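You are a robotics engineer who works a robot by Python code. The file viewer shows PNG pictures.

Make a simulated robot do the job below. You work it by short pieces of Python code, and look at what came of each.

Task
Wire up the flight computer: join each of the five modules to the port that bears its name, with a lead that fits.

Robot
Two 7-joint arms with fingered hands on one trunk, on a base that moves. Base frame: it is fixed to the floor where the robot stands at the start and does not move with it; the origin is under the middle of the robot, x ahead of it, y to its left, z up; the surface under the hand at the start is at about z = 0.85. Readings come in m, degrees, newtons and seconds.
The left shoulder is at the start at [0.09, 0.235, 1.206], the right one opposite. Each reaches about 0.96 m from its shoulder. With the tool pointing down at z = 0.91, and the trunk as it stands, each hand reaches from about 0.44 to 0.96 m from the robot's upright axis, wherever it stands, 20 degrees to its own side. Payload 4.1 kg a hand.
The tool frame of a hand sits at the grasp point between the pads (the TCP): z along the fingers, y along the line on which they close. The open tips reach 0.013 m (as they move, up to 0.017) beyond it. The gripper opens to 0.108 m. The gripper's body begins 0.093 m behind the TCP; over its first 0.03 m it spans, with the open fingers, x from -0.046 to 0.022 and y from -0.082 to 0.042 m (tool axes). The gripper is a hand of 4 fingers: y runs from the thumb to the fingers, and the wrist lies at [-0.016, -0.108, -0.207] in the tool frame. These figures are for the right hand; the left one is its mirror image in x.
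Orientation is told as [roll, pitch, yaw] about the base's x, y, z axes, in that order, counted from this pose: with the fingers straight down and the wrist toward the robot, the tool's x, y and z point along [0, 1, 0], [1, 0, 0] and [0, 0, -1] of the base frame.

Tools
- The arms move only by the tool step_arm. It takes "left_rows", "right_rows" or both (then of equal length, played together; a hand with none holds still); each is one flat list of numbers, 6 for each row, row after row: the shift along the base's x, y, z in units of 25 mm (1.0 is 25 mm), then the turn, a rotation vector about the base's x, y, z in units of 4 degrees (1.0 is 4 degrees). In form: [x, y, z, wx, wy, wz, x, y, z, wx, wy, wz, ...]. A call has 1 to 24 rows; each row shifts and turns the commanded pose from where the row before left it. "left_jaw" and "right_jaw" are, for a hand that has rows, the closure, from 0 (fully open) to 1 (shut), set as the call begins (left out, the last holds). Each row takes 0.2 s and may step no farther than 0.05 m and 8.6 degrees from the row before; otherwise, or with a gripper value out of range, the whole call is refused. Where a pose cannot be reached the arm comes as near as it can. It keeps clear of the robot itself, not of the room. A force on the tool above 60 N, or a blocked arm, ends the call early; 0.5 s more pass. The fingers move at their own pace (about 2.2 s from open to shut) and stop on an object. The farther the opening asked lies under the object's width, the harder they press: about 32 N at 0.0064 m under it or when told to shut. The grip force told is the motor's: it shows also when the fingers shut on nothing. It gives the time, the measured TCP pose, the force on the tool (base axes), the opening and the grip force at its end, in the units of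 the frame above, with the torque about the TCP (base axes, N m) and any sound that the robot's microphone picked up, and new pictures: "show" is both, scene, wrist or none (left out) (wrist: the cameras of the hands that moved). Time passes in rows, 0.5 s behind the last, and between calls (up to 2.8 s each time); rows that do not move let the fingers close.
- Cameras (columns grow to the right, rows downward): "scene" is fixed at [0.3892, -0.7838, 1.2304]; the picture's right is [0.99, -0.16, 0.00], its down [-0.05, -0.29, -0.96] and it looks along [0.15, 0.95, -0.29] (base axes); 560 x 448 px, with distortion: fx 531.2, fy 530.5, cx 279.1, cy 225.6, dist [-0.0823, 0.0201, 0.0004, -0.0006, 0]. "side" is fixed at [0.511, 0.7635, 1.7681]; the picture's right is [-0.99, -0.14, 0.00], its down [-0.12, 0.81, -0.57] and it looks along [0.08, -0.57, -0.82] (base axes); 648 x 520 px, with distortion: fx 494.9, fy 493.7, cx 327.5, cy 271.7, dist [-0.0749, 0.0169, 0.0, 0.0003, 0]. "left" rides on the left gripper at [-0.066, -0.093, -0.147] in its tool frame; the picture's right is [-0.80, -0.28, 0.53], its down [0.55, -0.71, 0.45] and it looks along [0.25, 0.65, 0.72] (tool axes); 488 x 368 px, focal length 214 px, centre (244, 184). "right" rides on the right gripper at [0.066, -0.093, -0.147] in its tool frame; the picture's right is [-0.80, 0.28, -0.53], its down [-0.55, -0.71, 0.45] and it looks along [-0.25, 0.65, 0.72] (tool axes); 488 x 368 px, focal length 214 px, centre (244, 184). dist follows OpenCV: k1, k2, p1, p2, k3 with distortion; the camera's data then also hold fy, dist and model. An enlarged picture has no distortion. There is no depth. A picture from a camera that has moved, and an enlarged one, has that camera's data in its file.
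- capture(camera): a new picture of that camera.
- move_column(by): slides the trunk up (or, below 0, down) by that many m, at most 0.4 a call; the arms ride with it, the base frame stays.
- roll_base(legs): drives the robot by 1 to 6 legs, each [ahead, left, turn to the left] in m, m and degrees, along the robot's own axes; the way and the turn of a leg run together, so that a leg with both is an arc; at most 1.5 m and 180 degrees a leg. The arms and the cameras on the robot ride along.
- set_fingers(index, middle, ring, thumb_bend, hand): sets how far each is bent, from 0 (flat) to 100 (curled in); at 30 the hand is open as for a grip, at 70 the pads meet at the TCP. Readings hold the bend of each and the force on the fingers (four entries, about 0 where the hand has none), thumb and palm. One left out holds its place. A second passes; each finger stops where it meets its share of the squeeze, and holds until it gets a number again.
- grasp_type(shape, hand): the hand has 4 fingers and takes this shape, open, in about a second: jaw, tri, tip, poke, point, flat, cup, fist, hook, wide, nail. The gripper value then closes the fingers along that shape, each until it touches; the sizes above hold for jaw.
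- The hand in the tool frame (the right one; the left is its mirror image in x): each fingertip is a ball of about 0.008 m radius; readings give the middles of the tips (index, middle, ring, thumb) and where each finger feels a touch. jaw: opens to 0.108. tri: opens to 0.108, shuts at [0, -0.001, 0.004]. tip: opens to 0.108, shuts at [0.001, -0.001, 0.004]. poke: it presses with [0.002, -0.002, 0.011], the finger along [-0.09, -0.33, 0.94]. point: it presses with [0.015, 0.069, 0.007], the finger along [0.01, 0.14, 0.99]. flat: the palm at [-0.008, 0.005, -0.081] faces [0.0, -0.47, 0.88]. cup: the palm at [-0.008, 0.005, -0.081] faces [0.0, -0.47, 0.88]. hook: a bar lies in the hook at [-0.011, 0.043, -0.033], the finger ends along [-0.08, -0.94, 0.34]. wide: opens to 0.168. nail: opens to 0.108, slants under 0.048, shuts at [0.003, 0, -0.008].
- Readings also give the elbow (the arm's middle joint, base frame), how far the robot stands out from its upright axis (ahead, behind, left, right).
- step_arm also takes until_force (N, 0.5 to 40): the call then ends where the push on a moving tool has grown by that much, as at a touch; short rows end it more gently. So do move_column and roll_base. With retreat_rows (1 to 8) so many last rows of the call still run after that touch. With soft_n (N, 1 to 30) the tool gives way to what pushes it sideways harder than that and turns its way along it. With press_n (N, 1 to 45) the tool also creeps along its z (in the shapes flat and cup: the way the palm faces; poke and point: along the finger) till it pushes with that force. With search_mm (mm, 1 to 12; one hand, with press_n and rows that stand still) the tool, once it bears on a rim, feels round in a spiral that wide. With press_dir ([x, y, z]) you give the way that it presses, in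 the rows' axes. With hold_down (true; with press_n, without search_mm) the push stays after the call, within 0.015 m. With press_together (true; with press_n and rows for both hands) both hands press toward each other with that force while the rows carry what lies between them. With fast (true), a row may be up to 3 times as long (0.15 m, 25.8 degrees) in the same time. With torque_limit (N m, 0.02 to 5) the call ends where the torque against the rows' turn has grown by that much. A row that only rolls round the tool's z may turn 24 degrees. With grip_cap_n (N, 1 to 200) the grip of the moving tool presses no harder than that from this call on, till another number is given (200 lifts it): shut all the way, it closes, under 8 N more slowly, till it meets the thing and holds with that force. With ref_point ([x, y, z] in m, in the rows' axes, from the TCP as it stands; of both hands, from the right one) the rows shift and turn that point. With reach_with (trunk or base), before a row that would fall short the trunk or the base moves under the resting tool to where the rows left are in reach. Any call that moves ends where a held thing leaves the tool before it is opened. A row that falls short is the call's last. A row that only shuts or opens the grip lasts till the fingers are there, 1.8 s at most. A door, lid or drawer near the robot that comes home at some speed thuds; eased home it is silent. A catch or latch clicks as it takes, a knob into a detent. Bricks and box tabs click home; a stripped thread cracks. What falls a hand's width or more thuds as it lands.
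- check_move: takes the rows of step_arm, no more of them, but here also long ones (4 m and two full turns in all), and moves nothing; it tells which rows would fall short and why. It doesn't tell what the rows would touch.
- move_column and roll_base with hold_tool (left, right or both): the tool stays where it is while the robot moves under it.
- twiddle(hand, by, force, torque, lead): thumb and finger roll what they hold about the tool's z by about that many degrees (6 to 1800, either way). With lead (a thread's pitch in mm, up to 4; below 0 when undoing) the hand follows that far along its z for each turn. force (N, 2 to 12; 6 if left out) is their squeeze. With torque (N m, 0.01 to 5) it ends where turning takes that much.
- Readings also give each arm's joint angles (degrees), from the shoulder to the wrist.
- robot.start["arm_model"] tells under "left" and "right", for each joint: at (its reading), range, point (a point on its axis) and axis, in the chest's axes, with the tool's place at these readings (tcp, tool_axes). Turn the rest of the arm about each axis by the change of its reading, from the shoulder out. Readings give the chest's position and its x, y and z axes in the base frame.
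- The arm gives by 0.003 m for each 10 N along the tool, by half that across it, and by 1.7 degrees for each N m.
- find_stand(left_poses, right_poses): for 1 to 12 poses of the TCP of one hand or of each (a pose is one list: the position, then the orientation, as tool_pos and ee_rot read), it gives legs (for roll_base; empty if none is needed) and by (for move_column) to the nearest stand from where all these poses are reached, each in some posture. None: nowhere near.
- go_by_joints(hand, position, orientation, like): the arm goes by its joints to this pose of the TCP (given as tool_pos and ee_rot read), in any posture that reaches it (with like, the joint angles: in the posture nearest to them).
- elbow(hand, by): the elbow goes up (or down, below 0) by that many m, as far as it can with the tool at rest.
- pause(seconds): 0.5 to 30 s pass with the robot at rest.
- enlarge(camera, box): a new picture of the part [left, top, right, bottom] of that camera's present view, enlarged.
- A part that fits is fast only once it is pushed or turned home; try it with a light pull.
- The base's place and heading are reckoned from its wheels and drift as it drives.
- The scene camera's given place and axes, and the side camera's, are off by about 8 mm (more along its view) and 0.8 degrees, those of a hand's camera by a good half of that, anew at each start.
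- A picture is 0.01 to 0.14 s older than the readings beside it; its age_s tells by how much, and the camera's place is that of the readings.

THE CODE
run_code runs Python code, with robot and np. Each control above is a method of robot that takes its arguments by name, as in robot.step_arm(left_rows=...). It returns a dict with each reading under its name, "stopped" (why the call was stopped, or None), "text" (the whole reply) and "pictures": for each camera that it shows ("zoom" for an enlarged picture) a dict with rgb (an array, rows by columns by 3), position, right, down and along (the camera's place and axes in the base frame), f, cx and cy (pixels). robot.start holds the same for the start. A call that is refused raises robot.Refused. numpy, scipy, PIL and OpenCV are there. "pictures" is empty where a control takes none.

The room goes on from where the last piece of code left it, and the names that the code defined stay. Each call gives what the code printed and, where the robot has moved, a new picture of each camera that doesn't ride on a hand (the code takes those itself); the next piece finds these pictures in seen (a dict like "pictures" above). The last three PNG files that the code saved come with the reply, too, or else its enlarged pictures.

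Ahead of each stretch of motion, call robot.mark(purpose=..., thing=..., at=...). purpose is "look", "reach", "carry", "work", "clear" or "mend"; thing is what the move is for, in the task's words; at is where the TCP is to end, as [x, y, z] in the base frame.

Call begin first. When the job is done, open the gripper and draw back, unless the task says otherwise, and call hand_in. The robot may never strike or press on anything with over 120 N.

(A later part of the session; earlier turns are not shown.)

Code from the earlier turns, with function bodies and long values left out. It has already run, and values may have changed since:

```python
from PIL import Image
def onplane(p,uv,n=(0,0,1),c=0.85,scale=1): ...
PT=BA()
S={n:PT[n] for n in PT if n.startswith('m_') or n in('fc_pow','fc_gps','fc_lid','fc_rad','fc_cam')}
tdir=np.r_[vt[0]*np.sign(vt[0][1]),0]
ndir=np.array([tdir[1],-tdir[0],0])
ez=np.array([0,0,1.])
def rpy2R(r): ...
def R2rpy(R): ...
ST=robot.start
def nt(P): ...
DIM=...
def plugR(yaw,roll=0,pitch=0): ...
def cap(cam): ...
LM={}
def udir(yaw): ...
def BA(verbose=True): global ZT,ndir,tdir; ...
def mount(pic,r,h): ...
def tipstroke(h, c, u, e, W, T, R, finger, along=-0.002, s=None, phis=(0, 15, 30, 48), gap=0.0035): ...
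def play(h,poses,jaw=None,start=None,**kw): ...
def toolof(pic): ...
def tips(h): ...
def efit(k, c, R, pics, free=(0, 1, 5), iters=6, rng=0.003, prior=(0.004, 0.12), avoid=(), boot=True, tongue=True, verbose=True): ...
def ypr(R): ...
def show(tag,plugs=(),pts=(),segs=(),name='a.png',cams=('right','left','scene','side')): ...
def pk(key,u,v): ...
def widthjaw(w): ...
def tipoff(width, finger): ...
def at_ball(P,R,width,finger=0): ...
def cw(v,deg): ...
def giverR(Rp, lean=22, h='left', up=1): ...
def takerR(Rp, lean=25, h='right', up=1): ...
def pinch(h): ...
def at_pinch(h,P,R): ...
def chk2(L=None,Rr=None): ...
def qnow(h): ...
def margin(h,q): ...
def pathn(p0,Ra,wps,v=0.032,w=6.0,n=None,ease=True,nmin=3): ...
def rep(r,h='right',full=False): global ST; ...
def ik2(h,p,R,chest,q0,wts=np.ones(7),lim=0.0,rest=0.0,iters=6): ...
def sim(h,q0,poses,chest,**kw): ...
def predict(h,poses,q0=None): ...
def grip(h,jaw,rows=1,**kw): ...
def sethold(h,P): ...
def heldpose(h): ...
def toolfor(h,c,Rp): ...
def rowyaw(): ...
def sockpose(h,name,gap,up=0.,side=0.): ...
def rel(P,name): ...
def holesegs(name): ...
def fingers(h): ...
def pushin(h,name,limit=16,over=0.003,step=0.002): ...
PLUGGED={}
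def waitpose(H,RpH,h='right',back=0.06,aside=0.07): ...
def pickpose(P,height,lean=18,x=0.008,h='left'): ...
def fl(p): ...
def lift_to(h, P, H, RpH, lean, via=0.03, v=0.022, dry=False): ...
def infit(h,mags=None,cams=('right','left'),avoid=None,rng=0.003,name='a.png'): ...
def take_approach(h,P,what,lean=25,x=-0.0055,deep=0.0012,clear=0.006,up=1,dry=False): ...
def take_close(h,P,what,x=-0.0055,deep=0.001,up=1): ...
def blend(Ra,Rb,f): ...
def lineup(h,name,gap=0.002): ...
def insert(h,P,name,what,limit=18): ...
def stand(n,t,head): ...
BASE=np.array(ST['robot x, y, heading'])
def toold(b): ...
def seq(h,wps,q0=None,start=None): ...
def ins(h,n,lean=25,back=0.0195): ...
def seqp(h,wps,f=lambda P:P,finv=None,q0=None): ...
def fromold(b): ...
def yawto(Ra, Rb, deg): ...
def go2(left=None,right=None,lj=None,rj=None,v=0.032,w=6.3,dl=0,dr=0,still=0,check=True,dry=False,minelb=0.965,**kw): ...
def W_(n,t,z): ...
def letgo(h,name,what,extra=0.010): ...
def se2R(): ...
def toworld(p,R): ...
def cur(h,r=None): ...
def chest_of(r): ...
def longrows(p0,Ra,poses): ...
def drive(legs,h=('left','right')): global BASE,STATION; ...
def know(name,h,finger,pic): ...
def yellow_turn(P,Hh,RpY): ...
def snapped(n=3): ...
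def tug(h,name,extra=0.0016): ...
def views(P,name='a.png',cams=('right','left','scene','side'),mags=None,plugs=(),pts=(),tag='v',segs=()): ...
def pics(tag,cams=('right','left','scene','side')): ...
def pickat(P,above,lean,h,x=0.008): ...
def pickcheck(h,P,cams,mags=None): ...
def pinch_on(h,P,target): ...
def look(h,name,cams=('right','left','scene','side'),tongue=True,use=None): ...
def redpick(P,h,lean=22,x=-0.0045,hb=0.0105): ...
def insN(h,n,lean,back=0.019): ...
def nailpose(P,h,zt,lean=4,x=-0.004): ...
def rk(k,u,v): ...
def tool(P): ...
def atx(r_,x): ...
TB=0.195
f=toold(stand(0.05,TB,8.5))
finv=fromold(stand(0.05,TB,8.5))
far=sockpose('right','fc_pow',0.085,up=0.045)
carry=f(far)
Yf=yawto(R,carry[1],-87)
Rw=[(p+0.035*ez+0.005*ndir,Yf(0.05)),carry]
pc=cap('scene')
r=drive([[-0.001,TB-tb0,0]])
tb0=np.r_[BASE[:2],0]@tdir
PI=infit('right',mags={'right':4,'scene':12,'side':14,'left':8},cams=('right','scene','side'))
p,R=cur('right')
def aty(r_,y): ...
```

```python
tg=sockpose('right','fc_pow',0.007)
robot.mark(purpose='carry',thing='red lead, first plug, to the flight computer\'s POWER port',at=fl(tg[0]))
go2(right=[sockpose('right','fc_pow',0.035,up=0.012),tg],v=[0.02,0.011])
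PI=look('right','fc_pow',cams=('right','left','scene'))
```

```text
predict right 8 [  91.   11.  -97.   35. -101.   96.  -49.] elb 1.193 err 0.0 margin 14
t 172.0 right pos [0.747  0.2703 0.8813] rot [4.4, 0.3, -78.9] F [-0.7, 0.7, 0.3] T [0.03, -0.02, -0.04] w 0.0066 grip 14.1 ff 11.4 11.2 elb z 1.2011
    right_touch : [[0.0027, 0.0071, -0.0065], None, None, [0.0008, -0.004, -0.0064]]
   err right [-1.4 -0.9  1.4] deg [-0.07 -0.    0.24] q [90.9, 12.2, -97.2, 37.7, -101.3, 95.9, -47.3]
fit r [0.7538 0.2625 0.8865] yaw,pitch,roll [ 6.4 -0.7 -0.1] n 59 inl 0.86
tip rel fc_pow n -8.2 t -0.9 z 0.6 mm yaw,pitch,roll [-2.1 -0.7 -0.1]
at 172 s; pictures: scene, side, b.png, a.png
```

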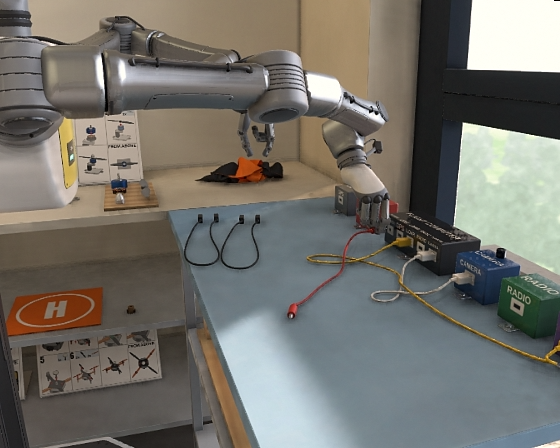

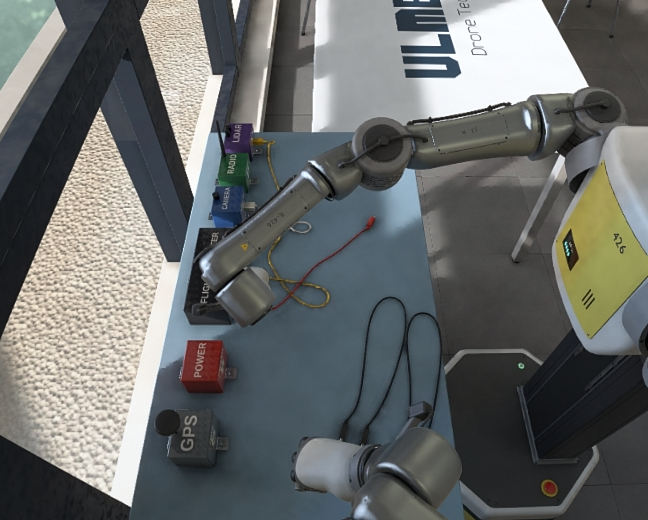

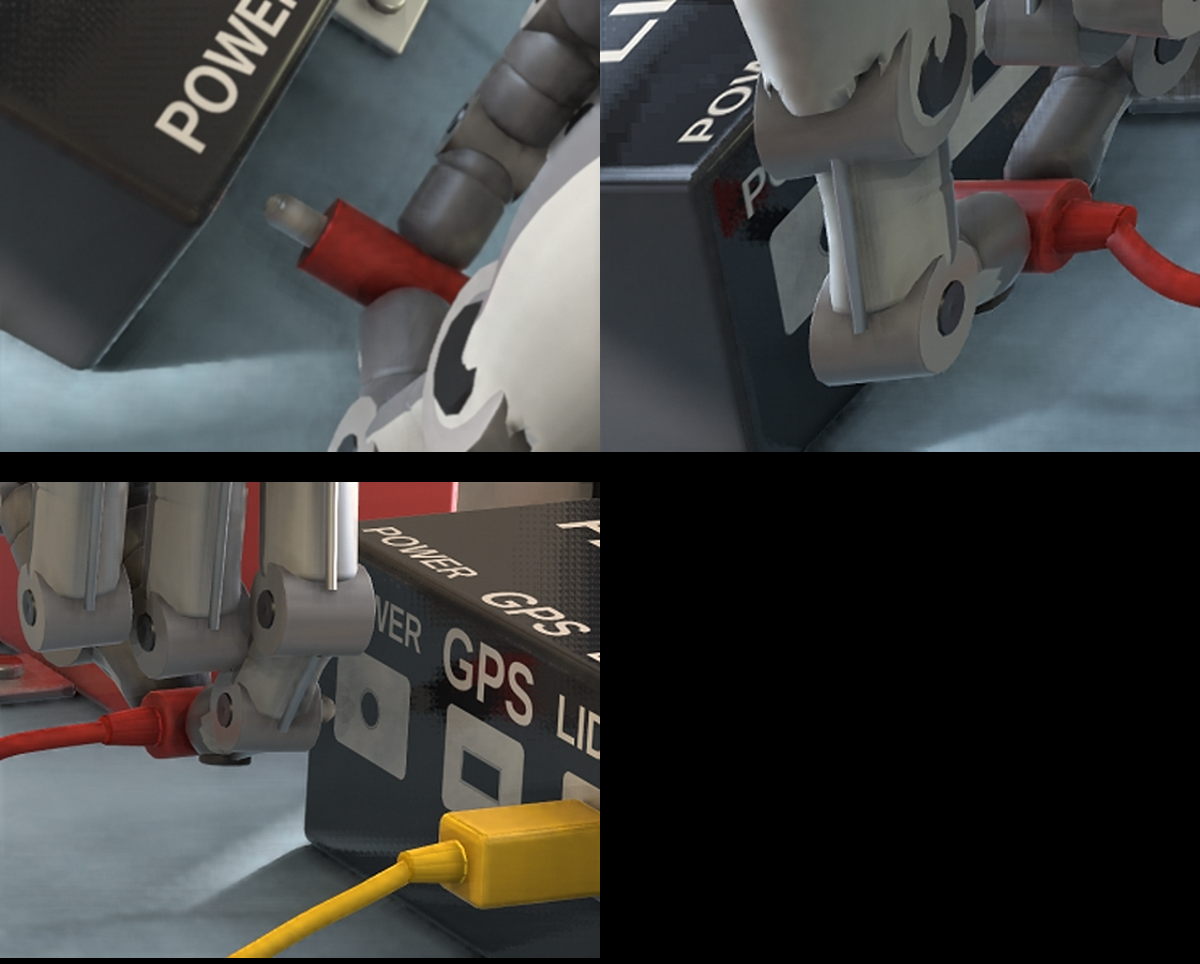

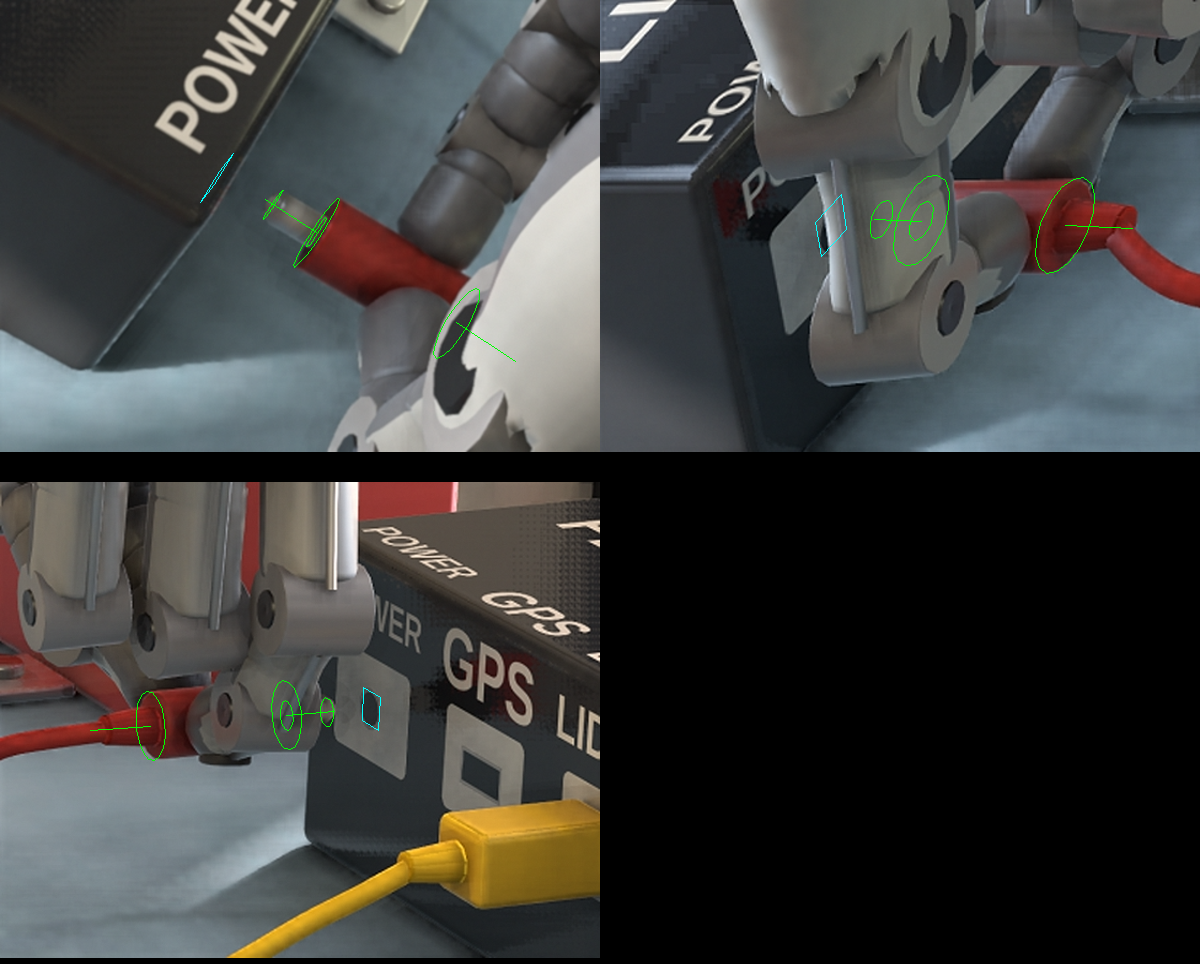

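```python
PI=efit(*heldpose('right'),pics('j',('right','scene')),free=range(6),avoid=fingers('right'),iters=7,rng=0.002,prior=(0.002,0.05)); rel(PI,'fc_pow')
r=insert('right',PI,'fc_pow',"red lead, first plug, in the flight computer's POWER port",limit=15)
print(r['right_fingertips'])
PI=look('right','fc_pow',cams=('right','left','scene'),use=('right','scene'),tongue=False)
```

```text
fit r [0.7537 0.2619 0.8871] yaw,pitch,roll [ 9.8 -0.4 -0.1] n 41 inl 1.00
tip rel fc_pow n -8.4 t -0.1 z 1.2 mm yaw,pitch,roll [ 1.3 -0.4 -0.1]
held right [ 6.5  0.5 -4.9] [89.1 -4.8 -0.2]
tip rel fc_pow n -8.4 t -0.1 z 1.2 mm yaw,pitch,roll [ 1.3 -0.4 -0.1]
tip rel fc_pow n -8.4 t -0.1 z 1.2 mm yaw,pitch,roll [ 1.3 -0.4 -0.1]
t 172.9 right pos [0.7553 0.2711 0.8797] rot [4.8, 0.1, -80.4] F [-0.3, -0.1, -1.0] T [0.0, -0.02, 0.03] w 0.0067 grip 13.5 ff 11.3 11.1 elb z 1.1908
    right_touch : [[0.003, 0.0069, -0.0066], None, None, [0.001, -0.0047, -0.0057]]
tip rel fc_pow n -1.0 t 1.6 z 0.3 mm yaw,pitch,roll [-0.3 -0.1 -0.3]
tip rel fc_pow n -1.0 t 1.6 z 0.3 mm yaw,pitch,roll [-0.3 -0.1 -0.3]
t 174.8 right pos [0.7655 0.272  0.8795] rot [4.9, 0.6, -80.4] F [-10.2, -2.1, 1.7] T [0.01, -0.08, -0.02] w 0.007 grip 13.6 ff 11.6 12.3 elb z 1.1854
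    right_touch : [[0.0019, 0.0065, -0.0074], None, None, [0.0007, -0.0049, -0.006]]
    heard : snap
   force n,t,z [-10.4  -0.6   1.7]
tip rel fc_pow n 9.7 t 0.7 z -1.3 mm yaw,pitch,roll [-0.3  0.   0.2]
[[0.0031, 0.0115, -0.0081], [-0.0092, -0.0023, -0.0629], [-0.0268, -0.0054, -0.0711], [0.0022, -0.01, -0.0088]]
fit r [0.7707 0.2656 0.8837] yaw,pitch,roll [8.4 0.5 0.2] n 21 inl 0.90
tip rel fc_pow n 8.9 t 0.5 z -1.8 mm yaw,pitch,roll [-0.   0.5  0.2]
at 175 s; pictures: scene, side, b.png, a.png
```

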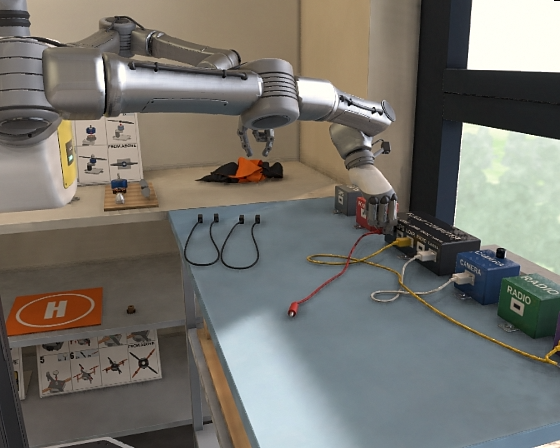

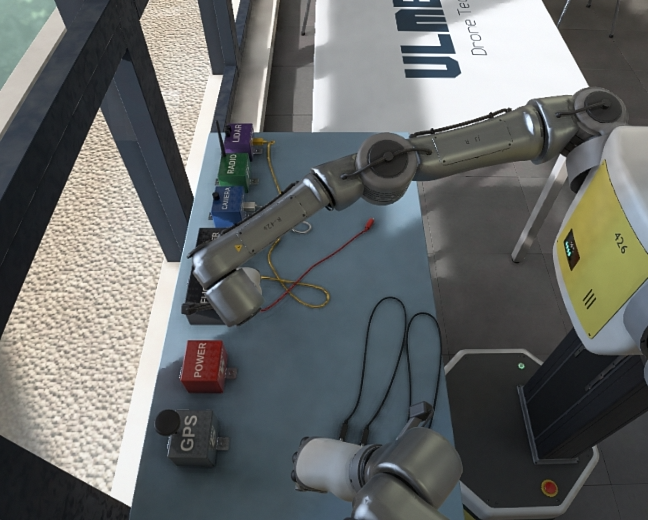

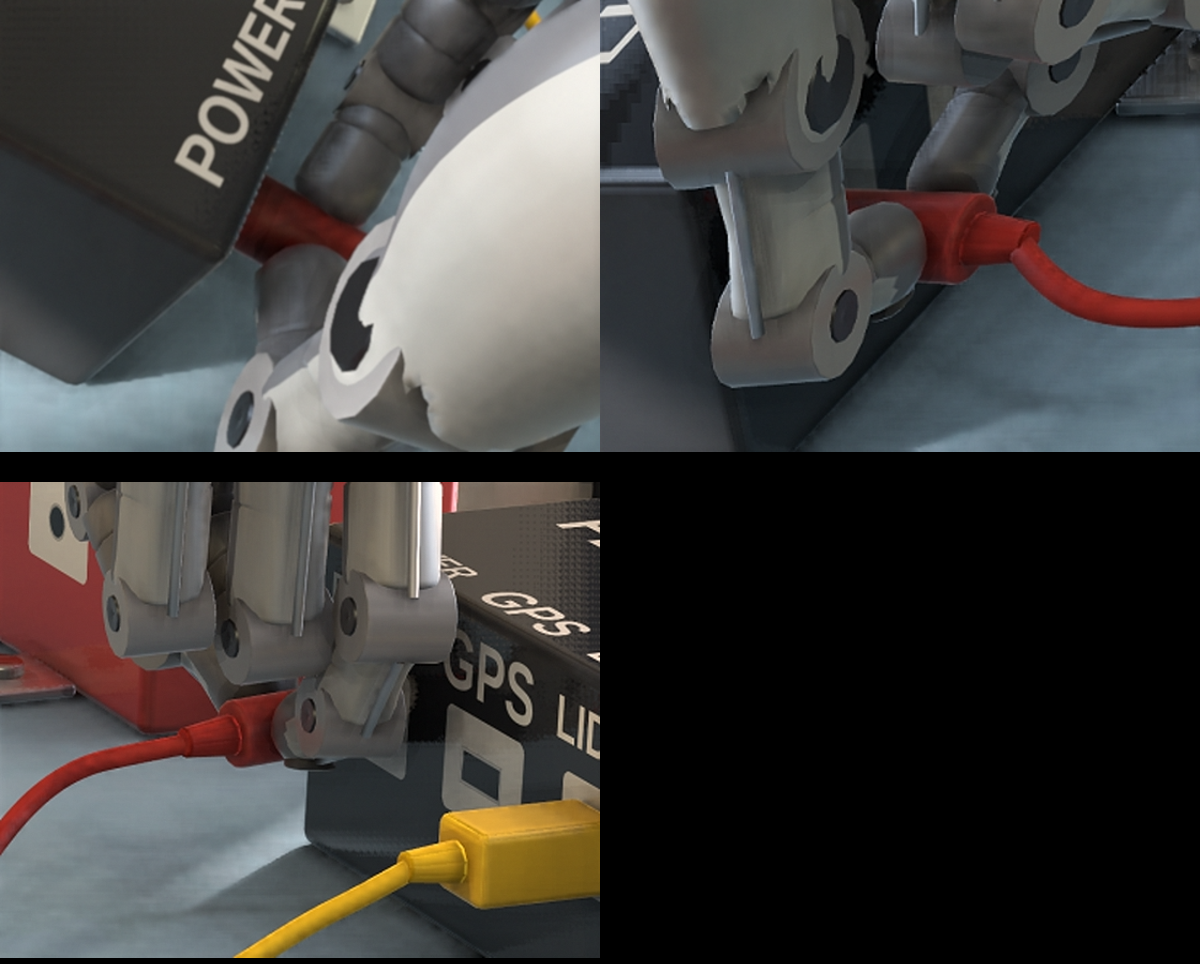

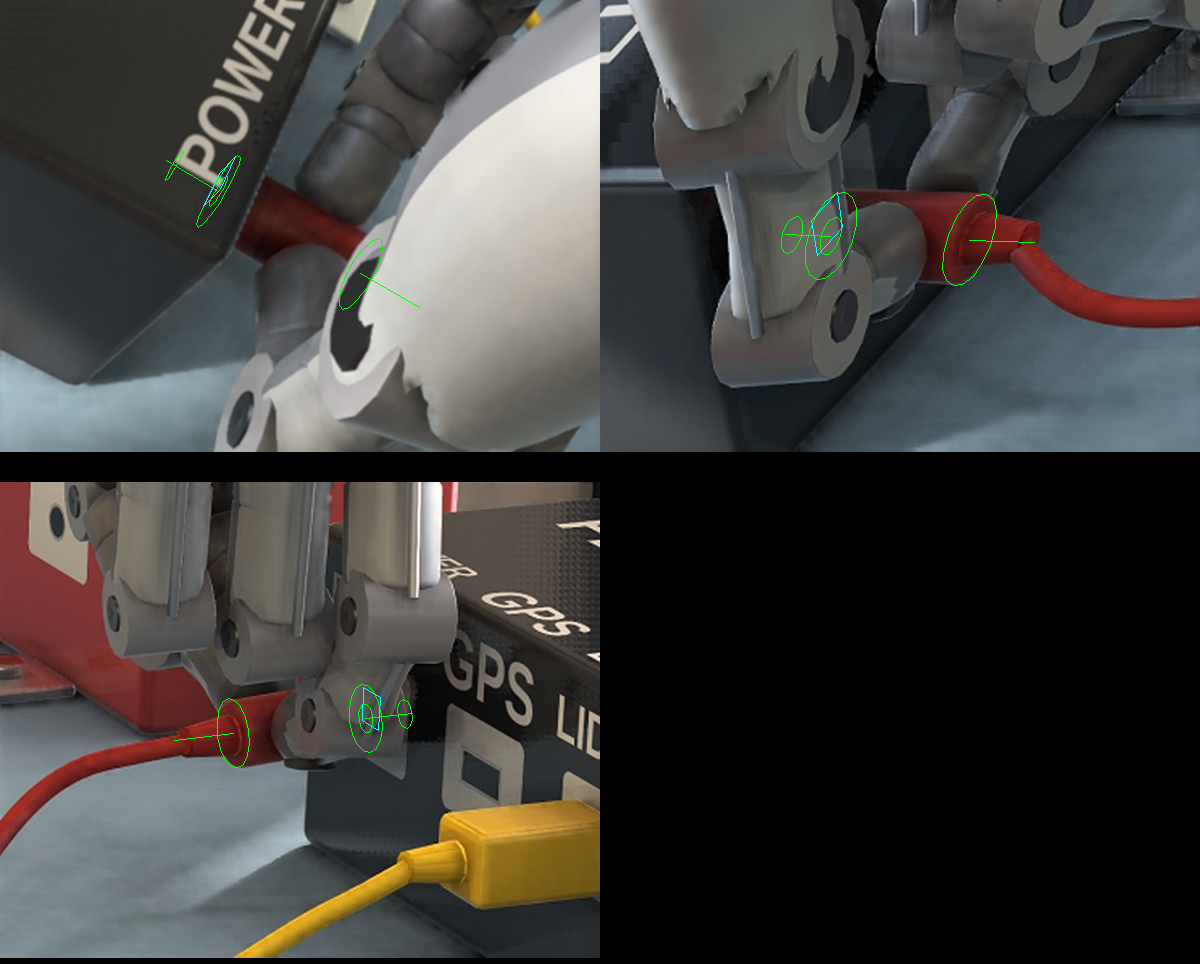

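```python
F=tug('right','fc_pow',extra=0.0012)
ps=cap('side'); c=onplane(ps,(370.5,222.5),c=0.8578); print(c,nt(c))
views(c,tag='v',mags={'scene':10,'side':12,'left':8,'right':6})
PB=efit('r',c,plugR(-115),pics('v',('scene','side')),free=(0,1,2,5),rng=0.005,iters=10,prior=(0.006,0.4)); 
PB=efit(*PB,pics('v',('scene','side')),free=(0,1,2,5),rng=0.003,iters=8); show('v',[PB])
```

```text
t 176.1 right pos [0.7637 0.2719 0.8791] rot [4.9, 0.5, -80.4] F [4.6, 0.9, 1.6] T [0.03, 0.02, 0.03] w 0.0066 grip 14.1 ff 11.6 12.4 elb z 1.1879
    left_mean force : [-0.04, -0.04, -0.1]
    right_mean force : [3.24, 0.51, 1.2]
    right_touch : [[0.0018, 0.0065, -0.0071], None, None, [0.0006, -0.0056, -0.0062]]
   pulled back 5.1 mm; mean force n,t,z [3.3 0.  1.2]
tip rel fc_pow n 9.2 t -1.0 z 0.4 mm yaw,pitch,roll [-0.2  0.1  0.2]
[ 0.5179 -0.0325  0.8578] [ 0.507 -0.109  0.858]
no view left
fit r [ 0.5202 -0.0271  0.8569] yaw,pitch,roll [-108.9   -0.     0. ] n 90 inl 0.98
fit r [ 0.5202 -0.0271  0.8569] yaw,pitch,roll [-108.9   -0.     0. ] n 90 inl 0.98
at 176 s; pictures: scene, side, a.png
```

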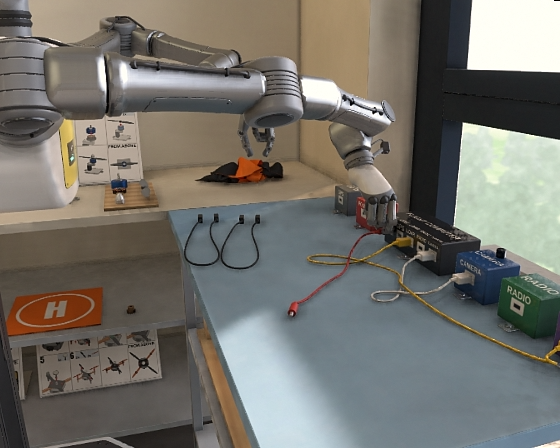

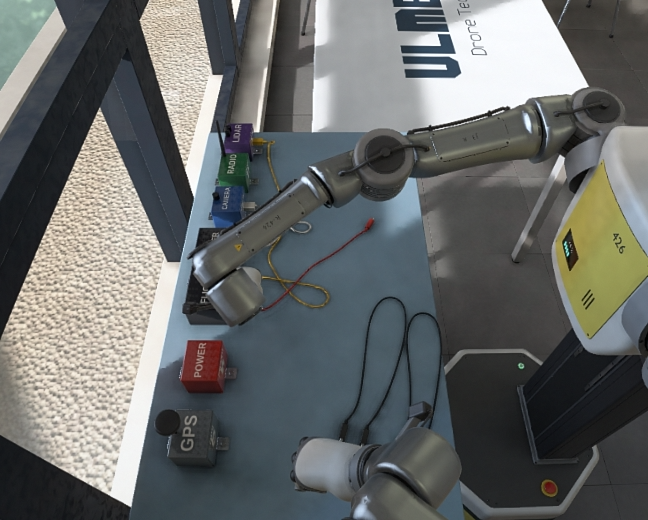

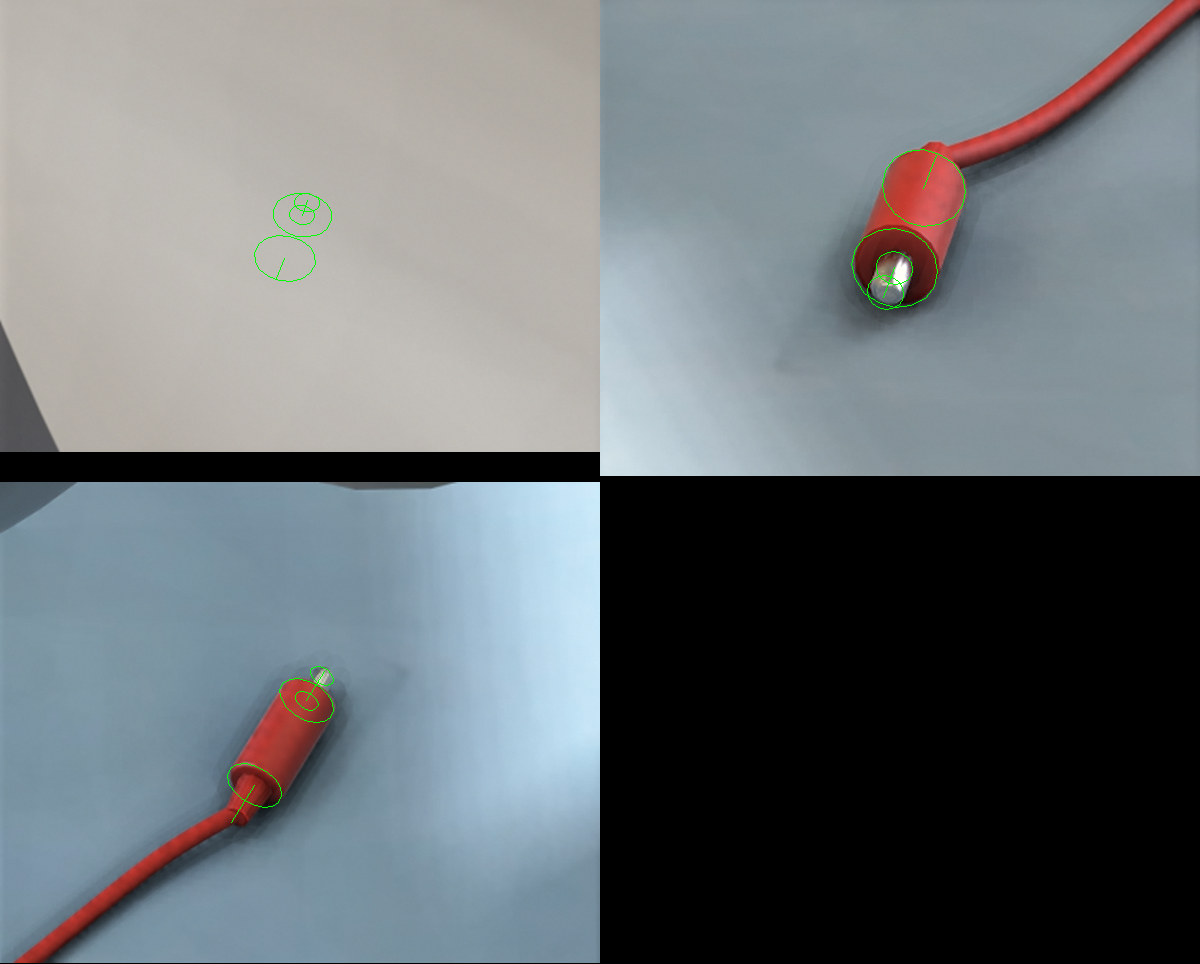

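```python
def segd(a,b,c,d):
    A=a+np.linspace(0,1,9)[:,None]*(b-a); B=c+np.linspace(0,1,9)[:,None]*(d-c); return np.linalg.norm(A[:,None]-B[None],axis=2).min()
def armsegs(h,t,pose):
    pts=t[3]; p,R=pose; sx=1 if h=='right' else -1
    cam=p+R@np.array([0.066*sx,-0.093,-0.147]); palm=p+R@np.array([-0.012*sx,-0.02,-0.10])
    return [(pts[1],pts[3],0.065),(pts[3],pts[5],0.06),(pts[5],pts[6],0.055),(pts[6],palm,0.045),(palm,p+R@np.array([-0.01*sx,0,-0.035]),0.05),(cam,pts[6],0.02)]
def clearance(Pp):
    out={}
    for h in('left','right'):
        ps=Pp.get(h) or [cur(h)]*len(list(Pp.values())[0]); out[h]=(sim(h,qnow(h),ps,chest_of(ST),lim=0.01),ps)
    ds=[]
    for i in range(len(out['left'][1])):
        L=armsegs('left',out['left'][0][i],out['left'][1][i]); Rr=armsegs('right',out['right'][0][i],out['right'][1][i])
        ds.append(min(segd(a,b,c,d)-r1-r2 for a,b,r1 in L for c,d,r2 in Rr))
    print('   arm gap mm',np.round(np.array(ds)*1000).astype(int).tolist()); return min(ds)
pr,Rr=cur('right'); pl,Rl=cur('left')
Rpark=(W_(0.68,-0.27,1.03),rpy2R([8,12,-12]))
Yf=yawto(Rr,Rpark[1],68)
Rw=[(pr+0.04*ez-0.008*ndir,Rr),(W_(0.72,0.03,0.985),Yf(0.4)),Rpark]
g0=nailpose(PB,'left',0.04); g1=nailpose(PB,'left',0.005)
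Lw=[(W_(0.55,0.12,0.985),blend(Rl,g0[1],0.6)),g0,g1]
Pp=go2(Lw,Rw,v=dict(left=[0.04,0.035,0.011],right=[0.018,0.038,0.04]),dl=2,dry=True); clearance(Pp)
```

```text
predict left 24 [  93.   -2.  -88.   79. -128.   62.  -94.] elb 1.189 err 0.0 margin 21
   predict right 24 [  86.   90.  -93.   84.  -81.   55. -144.] elb 1.191 err 0.0 margin 17
   arm gap mm [197, 198, 185, 164, 149, 143, 146, 152, 159, 169, 182, 189, 196, 204, 213, 197, 184, 178, 178, 183, 188, 193, 196, 198]
at 176 s; pictures: scene, side
```

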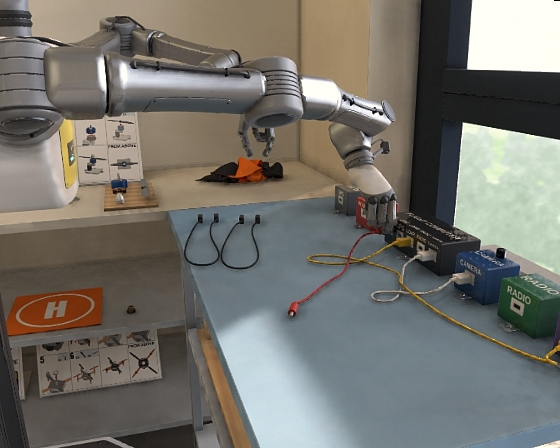

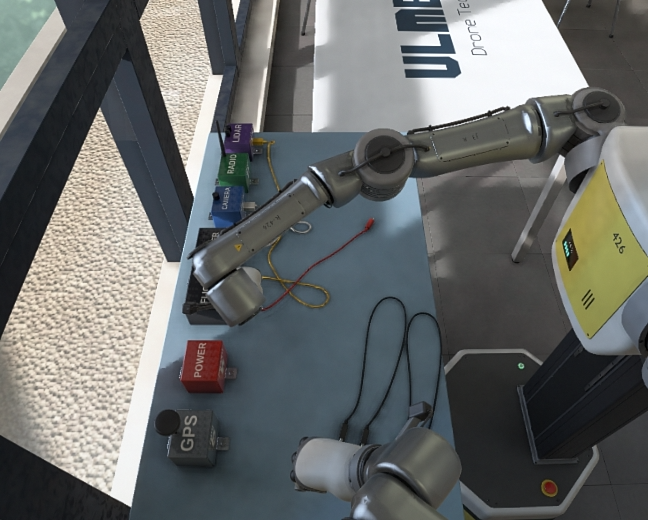

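```python
letgo('right','fc_pow','red lead, first plug'); LM.pop('fc_pow',None)
PLUGGED['fc_pow']=('r',S['fc_pow']-0.01375*ndir,plugR(rowyaw()))
robot.mark(purpose='reach',thing='red lead, second plug',at=fl(g1[0]))
r=rep(robot.grasp_type(shape='nail',hand='left'),'left')
pr,Rr=cur('right'); pl,Rl=cur('left')
Rpark=(W_(0.70,-0.20,1.03),rpy2R([8,10,-24]))
Yf=yawto(Rr,Rpark[1],56)
Rw=[(pr+0.04*ez-0.008*ndir,Rr),(W_(0.73,0.03,0.985),Yf(0.45)),Rpark]
Lw=[(W_(0.55,0.12,0.985),blend(Rl,g0[1],0.6)),g0,g1]
kw=dict(v=dict(left=[0.04,0.035,0.011],right=[0.018,0.036,0.036]),dl=2)
assert clearance(go2(Lw,Rw,dry=True,**kw))>0.08
go2(Lw,Rw,lj=widthjaw(0.025),**kw)
PB2=pickcheck('left',PB,('left','scene','side'),mags={'left':4,'scene':11,'side':13})
views(S['fc_pow']-0.015*ndir,tag='j',plugs=[PLUGGED['fc_pow']],mags={'scene':12,'side':14,'left':6,'right':6},name='b.png')
```

```text
t 177.9 right pos [0.7642 0.2722 0.8792] rot [4.8, 0.4, -80.3] F [-0.4, -0.5, 0.0] T [0.03, 0.01, -0.03] w 0.0224 grip 0.0 ff 0.1 0.1 elb z 1.1882
    left_mean force : [0.01, 0.01, -0.09]
    right_mean force : [1.03, 0.43, 0.45]
t 178.8 left pos [0.5273 0.6029 1.0099] rot [0.2, -0.2, -7.3] F [-0.1, -0.1, -0.8] T [0.03, 0.01, -0.03] w 0.1048 grip 0.0 ff 0.0 0.0 elb z 1.315
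   predict left 24 [  93.   -2.  -88.   78. -127.   62.  -94.] elb 1.189 err 0.0 margin 21
   predict right 24 [  91.   83.  -94.   89.  -94.   60. -115.] elb 1.19 err 0.0 margin 17
   arm gap mm [197, 198, 185, 167, 159, 160, 167, 174, 181, 192, 203, 210, 216, 213, 201, 184, 166, 155, 150, 152, 156, 160, 162, 164]
   predict left 24 [  93.   -2.  -88.   78. -127.   62.  -94.] elb 1.189 err 0.0 margin 21
   predict right 24 [  91.   83.  -94.   89.  -94.   60. -115.] elb 1.19 err 0.0 margin 17
t 184.7 left pos [ 0.5231 -0.0154  0.8548] rot [-3.7, -0.3, -18.3] F [-0.9, 0.0, -0.3] T [0.02, -0.02, 0.05] w 0.023 grip 0.0 ff 0.0 0.1 elb z 1.1949
t 184.7 right pos [ 0.722  -0.0879  1.0272] rot [8.1, 10.4, -23.5] F [-0.6, -0.2, 0.4] T [-0.03, -0.01, 0.02] w 0.0219 grip 0.1 ff 0.0 0.1 elb z 1.311
   err left [-0.2 -0.4  1.7] deg [ 0.21 -0.2   0.03] q [93.4, -1.3, -88.4, 80.1, -128.6, 63.2, -92.5]
   err right [-1.6 -0.  -3.3] deg [0.33 0.02 0.04] q [90.0, 83.4, -91.6, 91.0, -95.3, 61.6, -113.5]
fit r [ 0.5205 -0.0267  0.8569] yaw,pitch,roll [-108.7   -0.     0. ] n 93 inl 0.88
left balls in plug frame [[-4.2, 19.9, 7.1], [-6.3, -20.3, 10.1]] middle [-5.3 -0.2  8.6]
no view right
at 185 s; pictures: scene, side, a.png, b.png
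```

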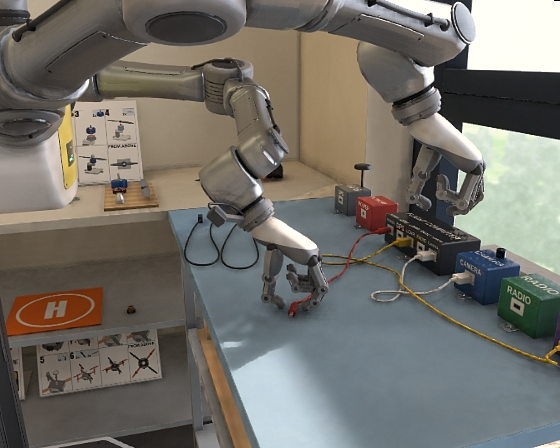

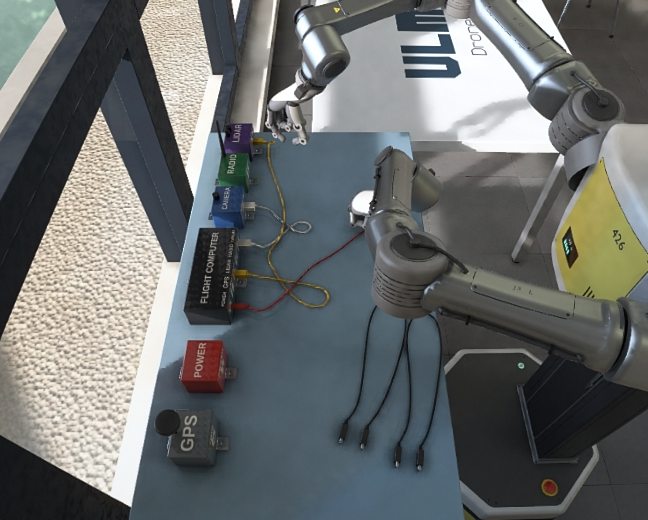

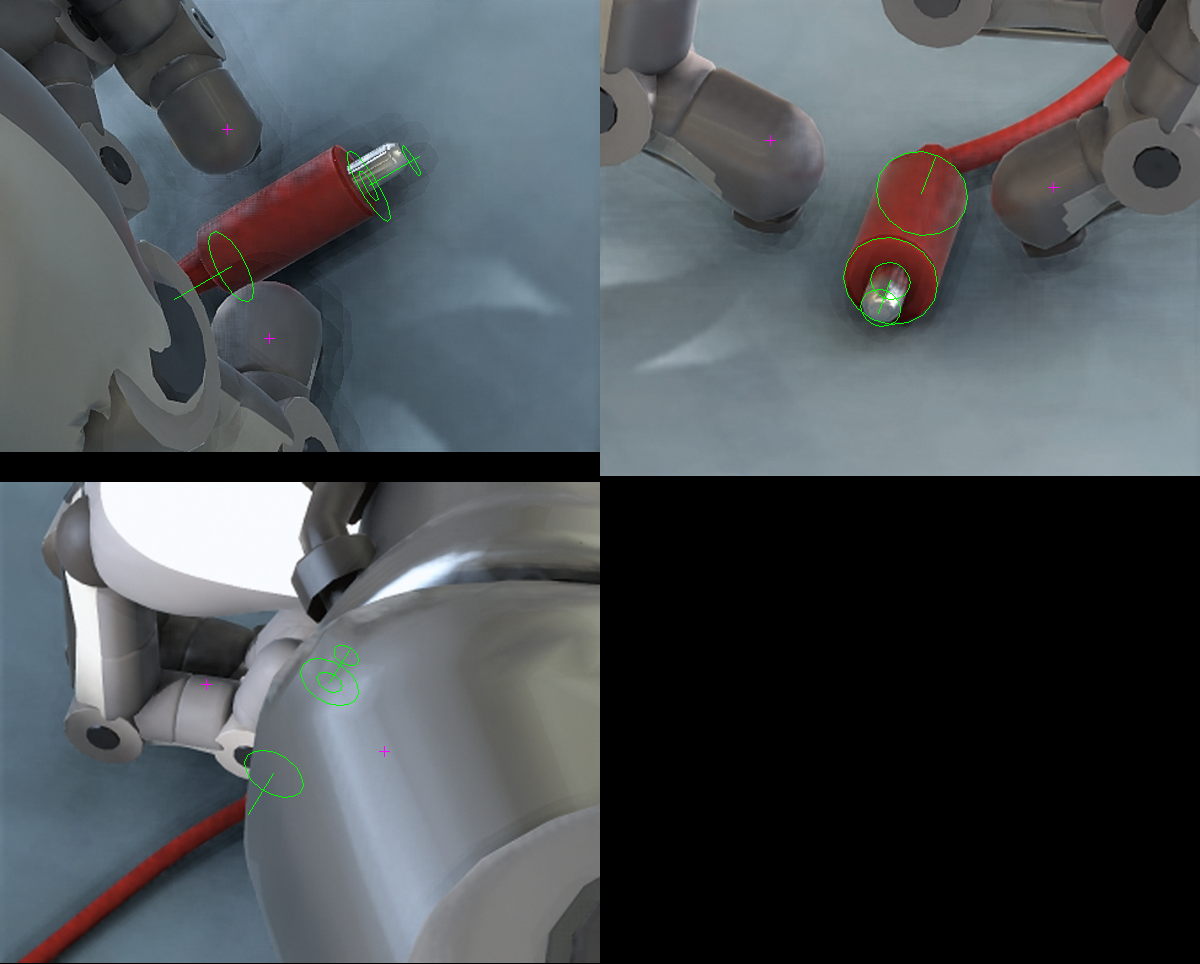

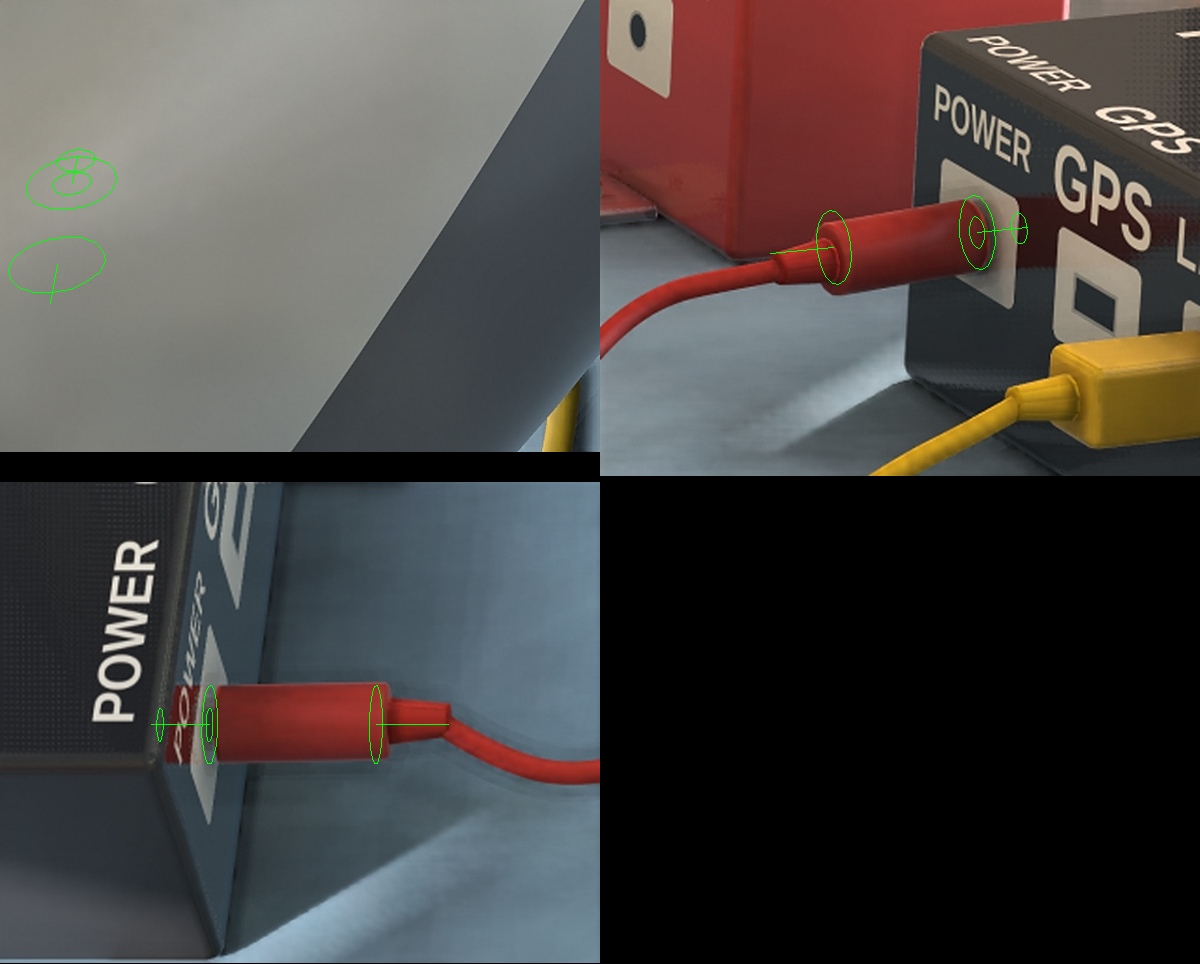

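```python
views(S['fc_pow']-0.012*ndir,tag='j',mags={'scene':22,'side':26},cams=('scene','side'),name='b.png')
P=efit(*PLUGGED['fc_pow'],pics('j'),free=(0,1,2,3,4,5),tongue=False,rng=0.002); rel(P,'fc_pow'); show('j',[P],name='a.png')
```

```text
fit r [0.7703 0.2639 0.8847] yaw,pitch,roll [11.1  2.6 -0.1] n 89 inl 0.97
tip rel fc_pow n 8.2 t -0.1 z 0.1 mm yaw,pitch,roll [ 2.6  2.6 -0.1]
at 185 s; pictures: b.png, a.png
```

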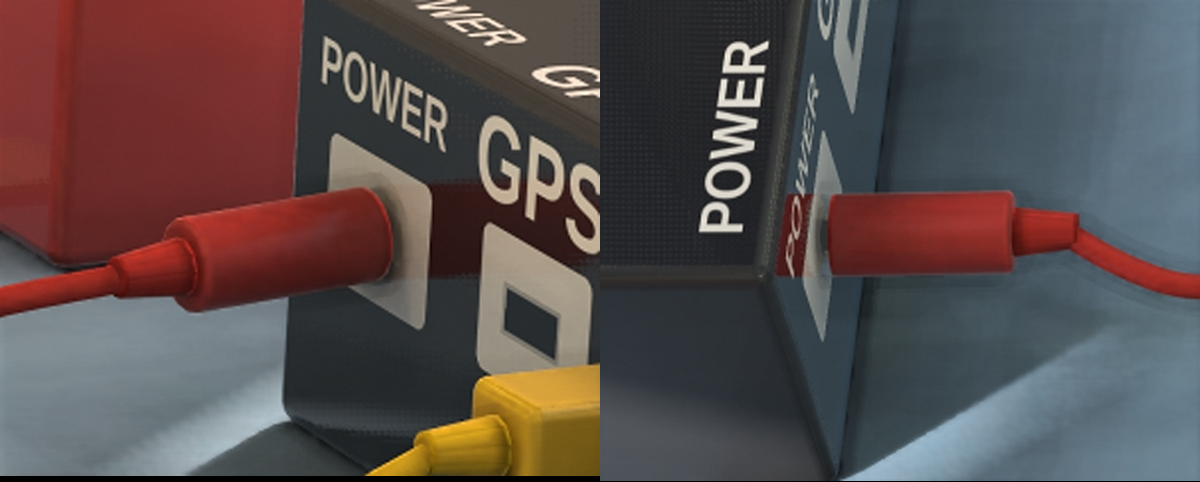

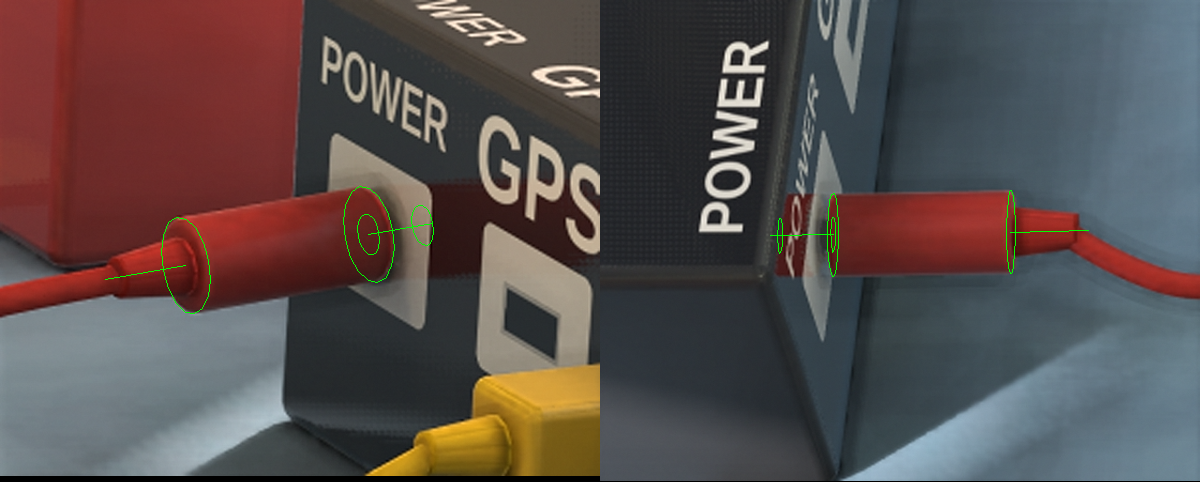

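```python
ims=[]
for n in('fc_lid','fc_cam','m_cam','m_lid'):
    views(S[n]-0.012*ndir,tag='j',mags={'scene':16,'side':24},cams=('scene','side'),name='t.png')
    P=efit(*PLUGGED[n],pics('j'),free=(0,1,2,3,4,5),tongue=False,rng=0.002); e=rel(P,n); print(n,'gap mm %.1f'%((DIM[P[0]]['l']-e@ndir)*1000))
    ims.append(Image.open('t.png').copy())
G=Image.new('RGB',(1200,482*4))
for i,im in enumerate(ims): G.paste(im,(0,482*i))
G.save('a.png')
```

```text
fit y [0.7838 0.1824 0.8856] yaw,pitch,roll [8.  0.  1.3] n 104 inl 0.96
tip rel fc_lid n 13.2 t 0.0 z -0.1 mm yaw,pitch,roll [-0.5  0.   1.3]
fc_lid gap mm -0.2
fit w [0.7964 0.0991 0.8855] yaw,pitch,roll [8.4 0.4 3.9] n 115 inl 0.89
tip rel fc_cam n 9.4 t -0.0 z -0.0 mm yaw,pitch,roll [-0.1  0.4  3.9]
fc_cam gap mm -0.4
fit w [ 0.8135 -0.0155  0.8857] yaw,pitch,roll [ 8.4 -0.2  3.5] n 116 inl 0.84
tip rel m_cam n 9.3 t 0.0 z 0.0 mm yaw,pitch,roll [-0.1 -0.2  3.5]
m_cam gap mm -0.3
no view scene
fit y [ 0.8487 -0.2522  0.8862] yaw,pitch,roll [ 6.7 -0.8 -2.3] n 54 inl 0.91
tip rel m_lid n 13.3 t -0.3 z 0.2 mm yaw,pitch,roll [-1.8 -0.8 -2.3]
m_lid gap mm -0.3
at 185 s; pictures: t.png, a.png
```

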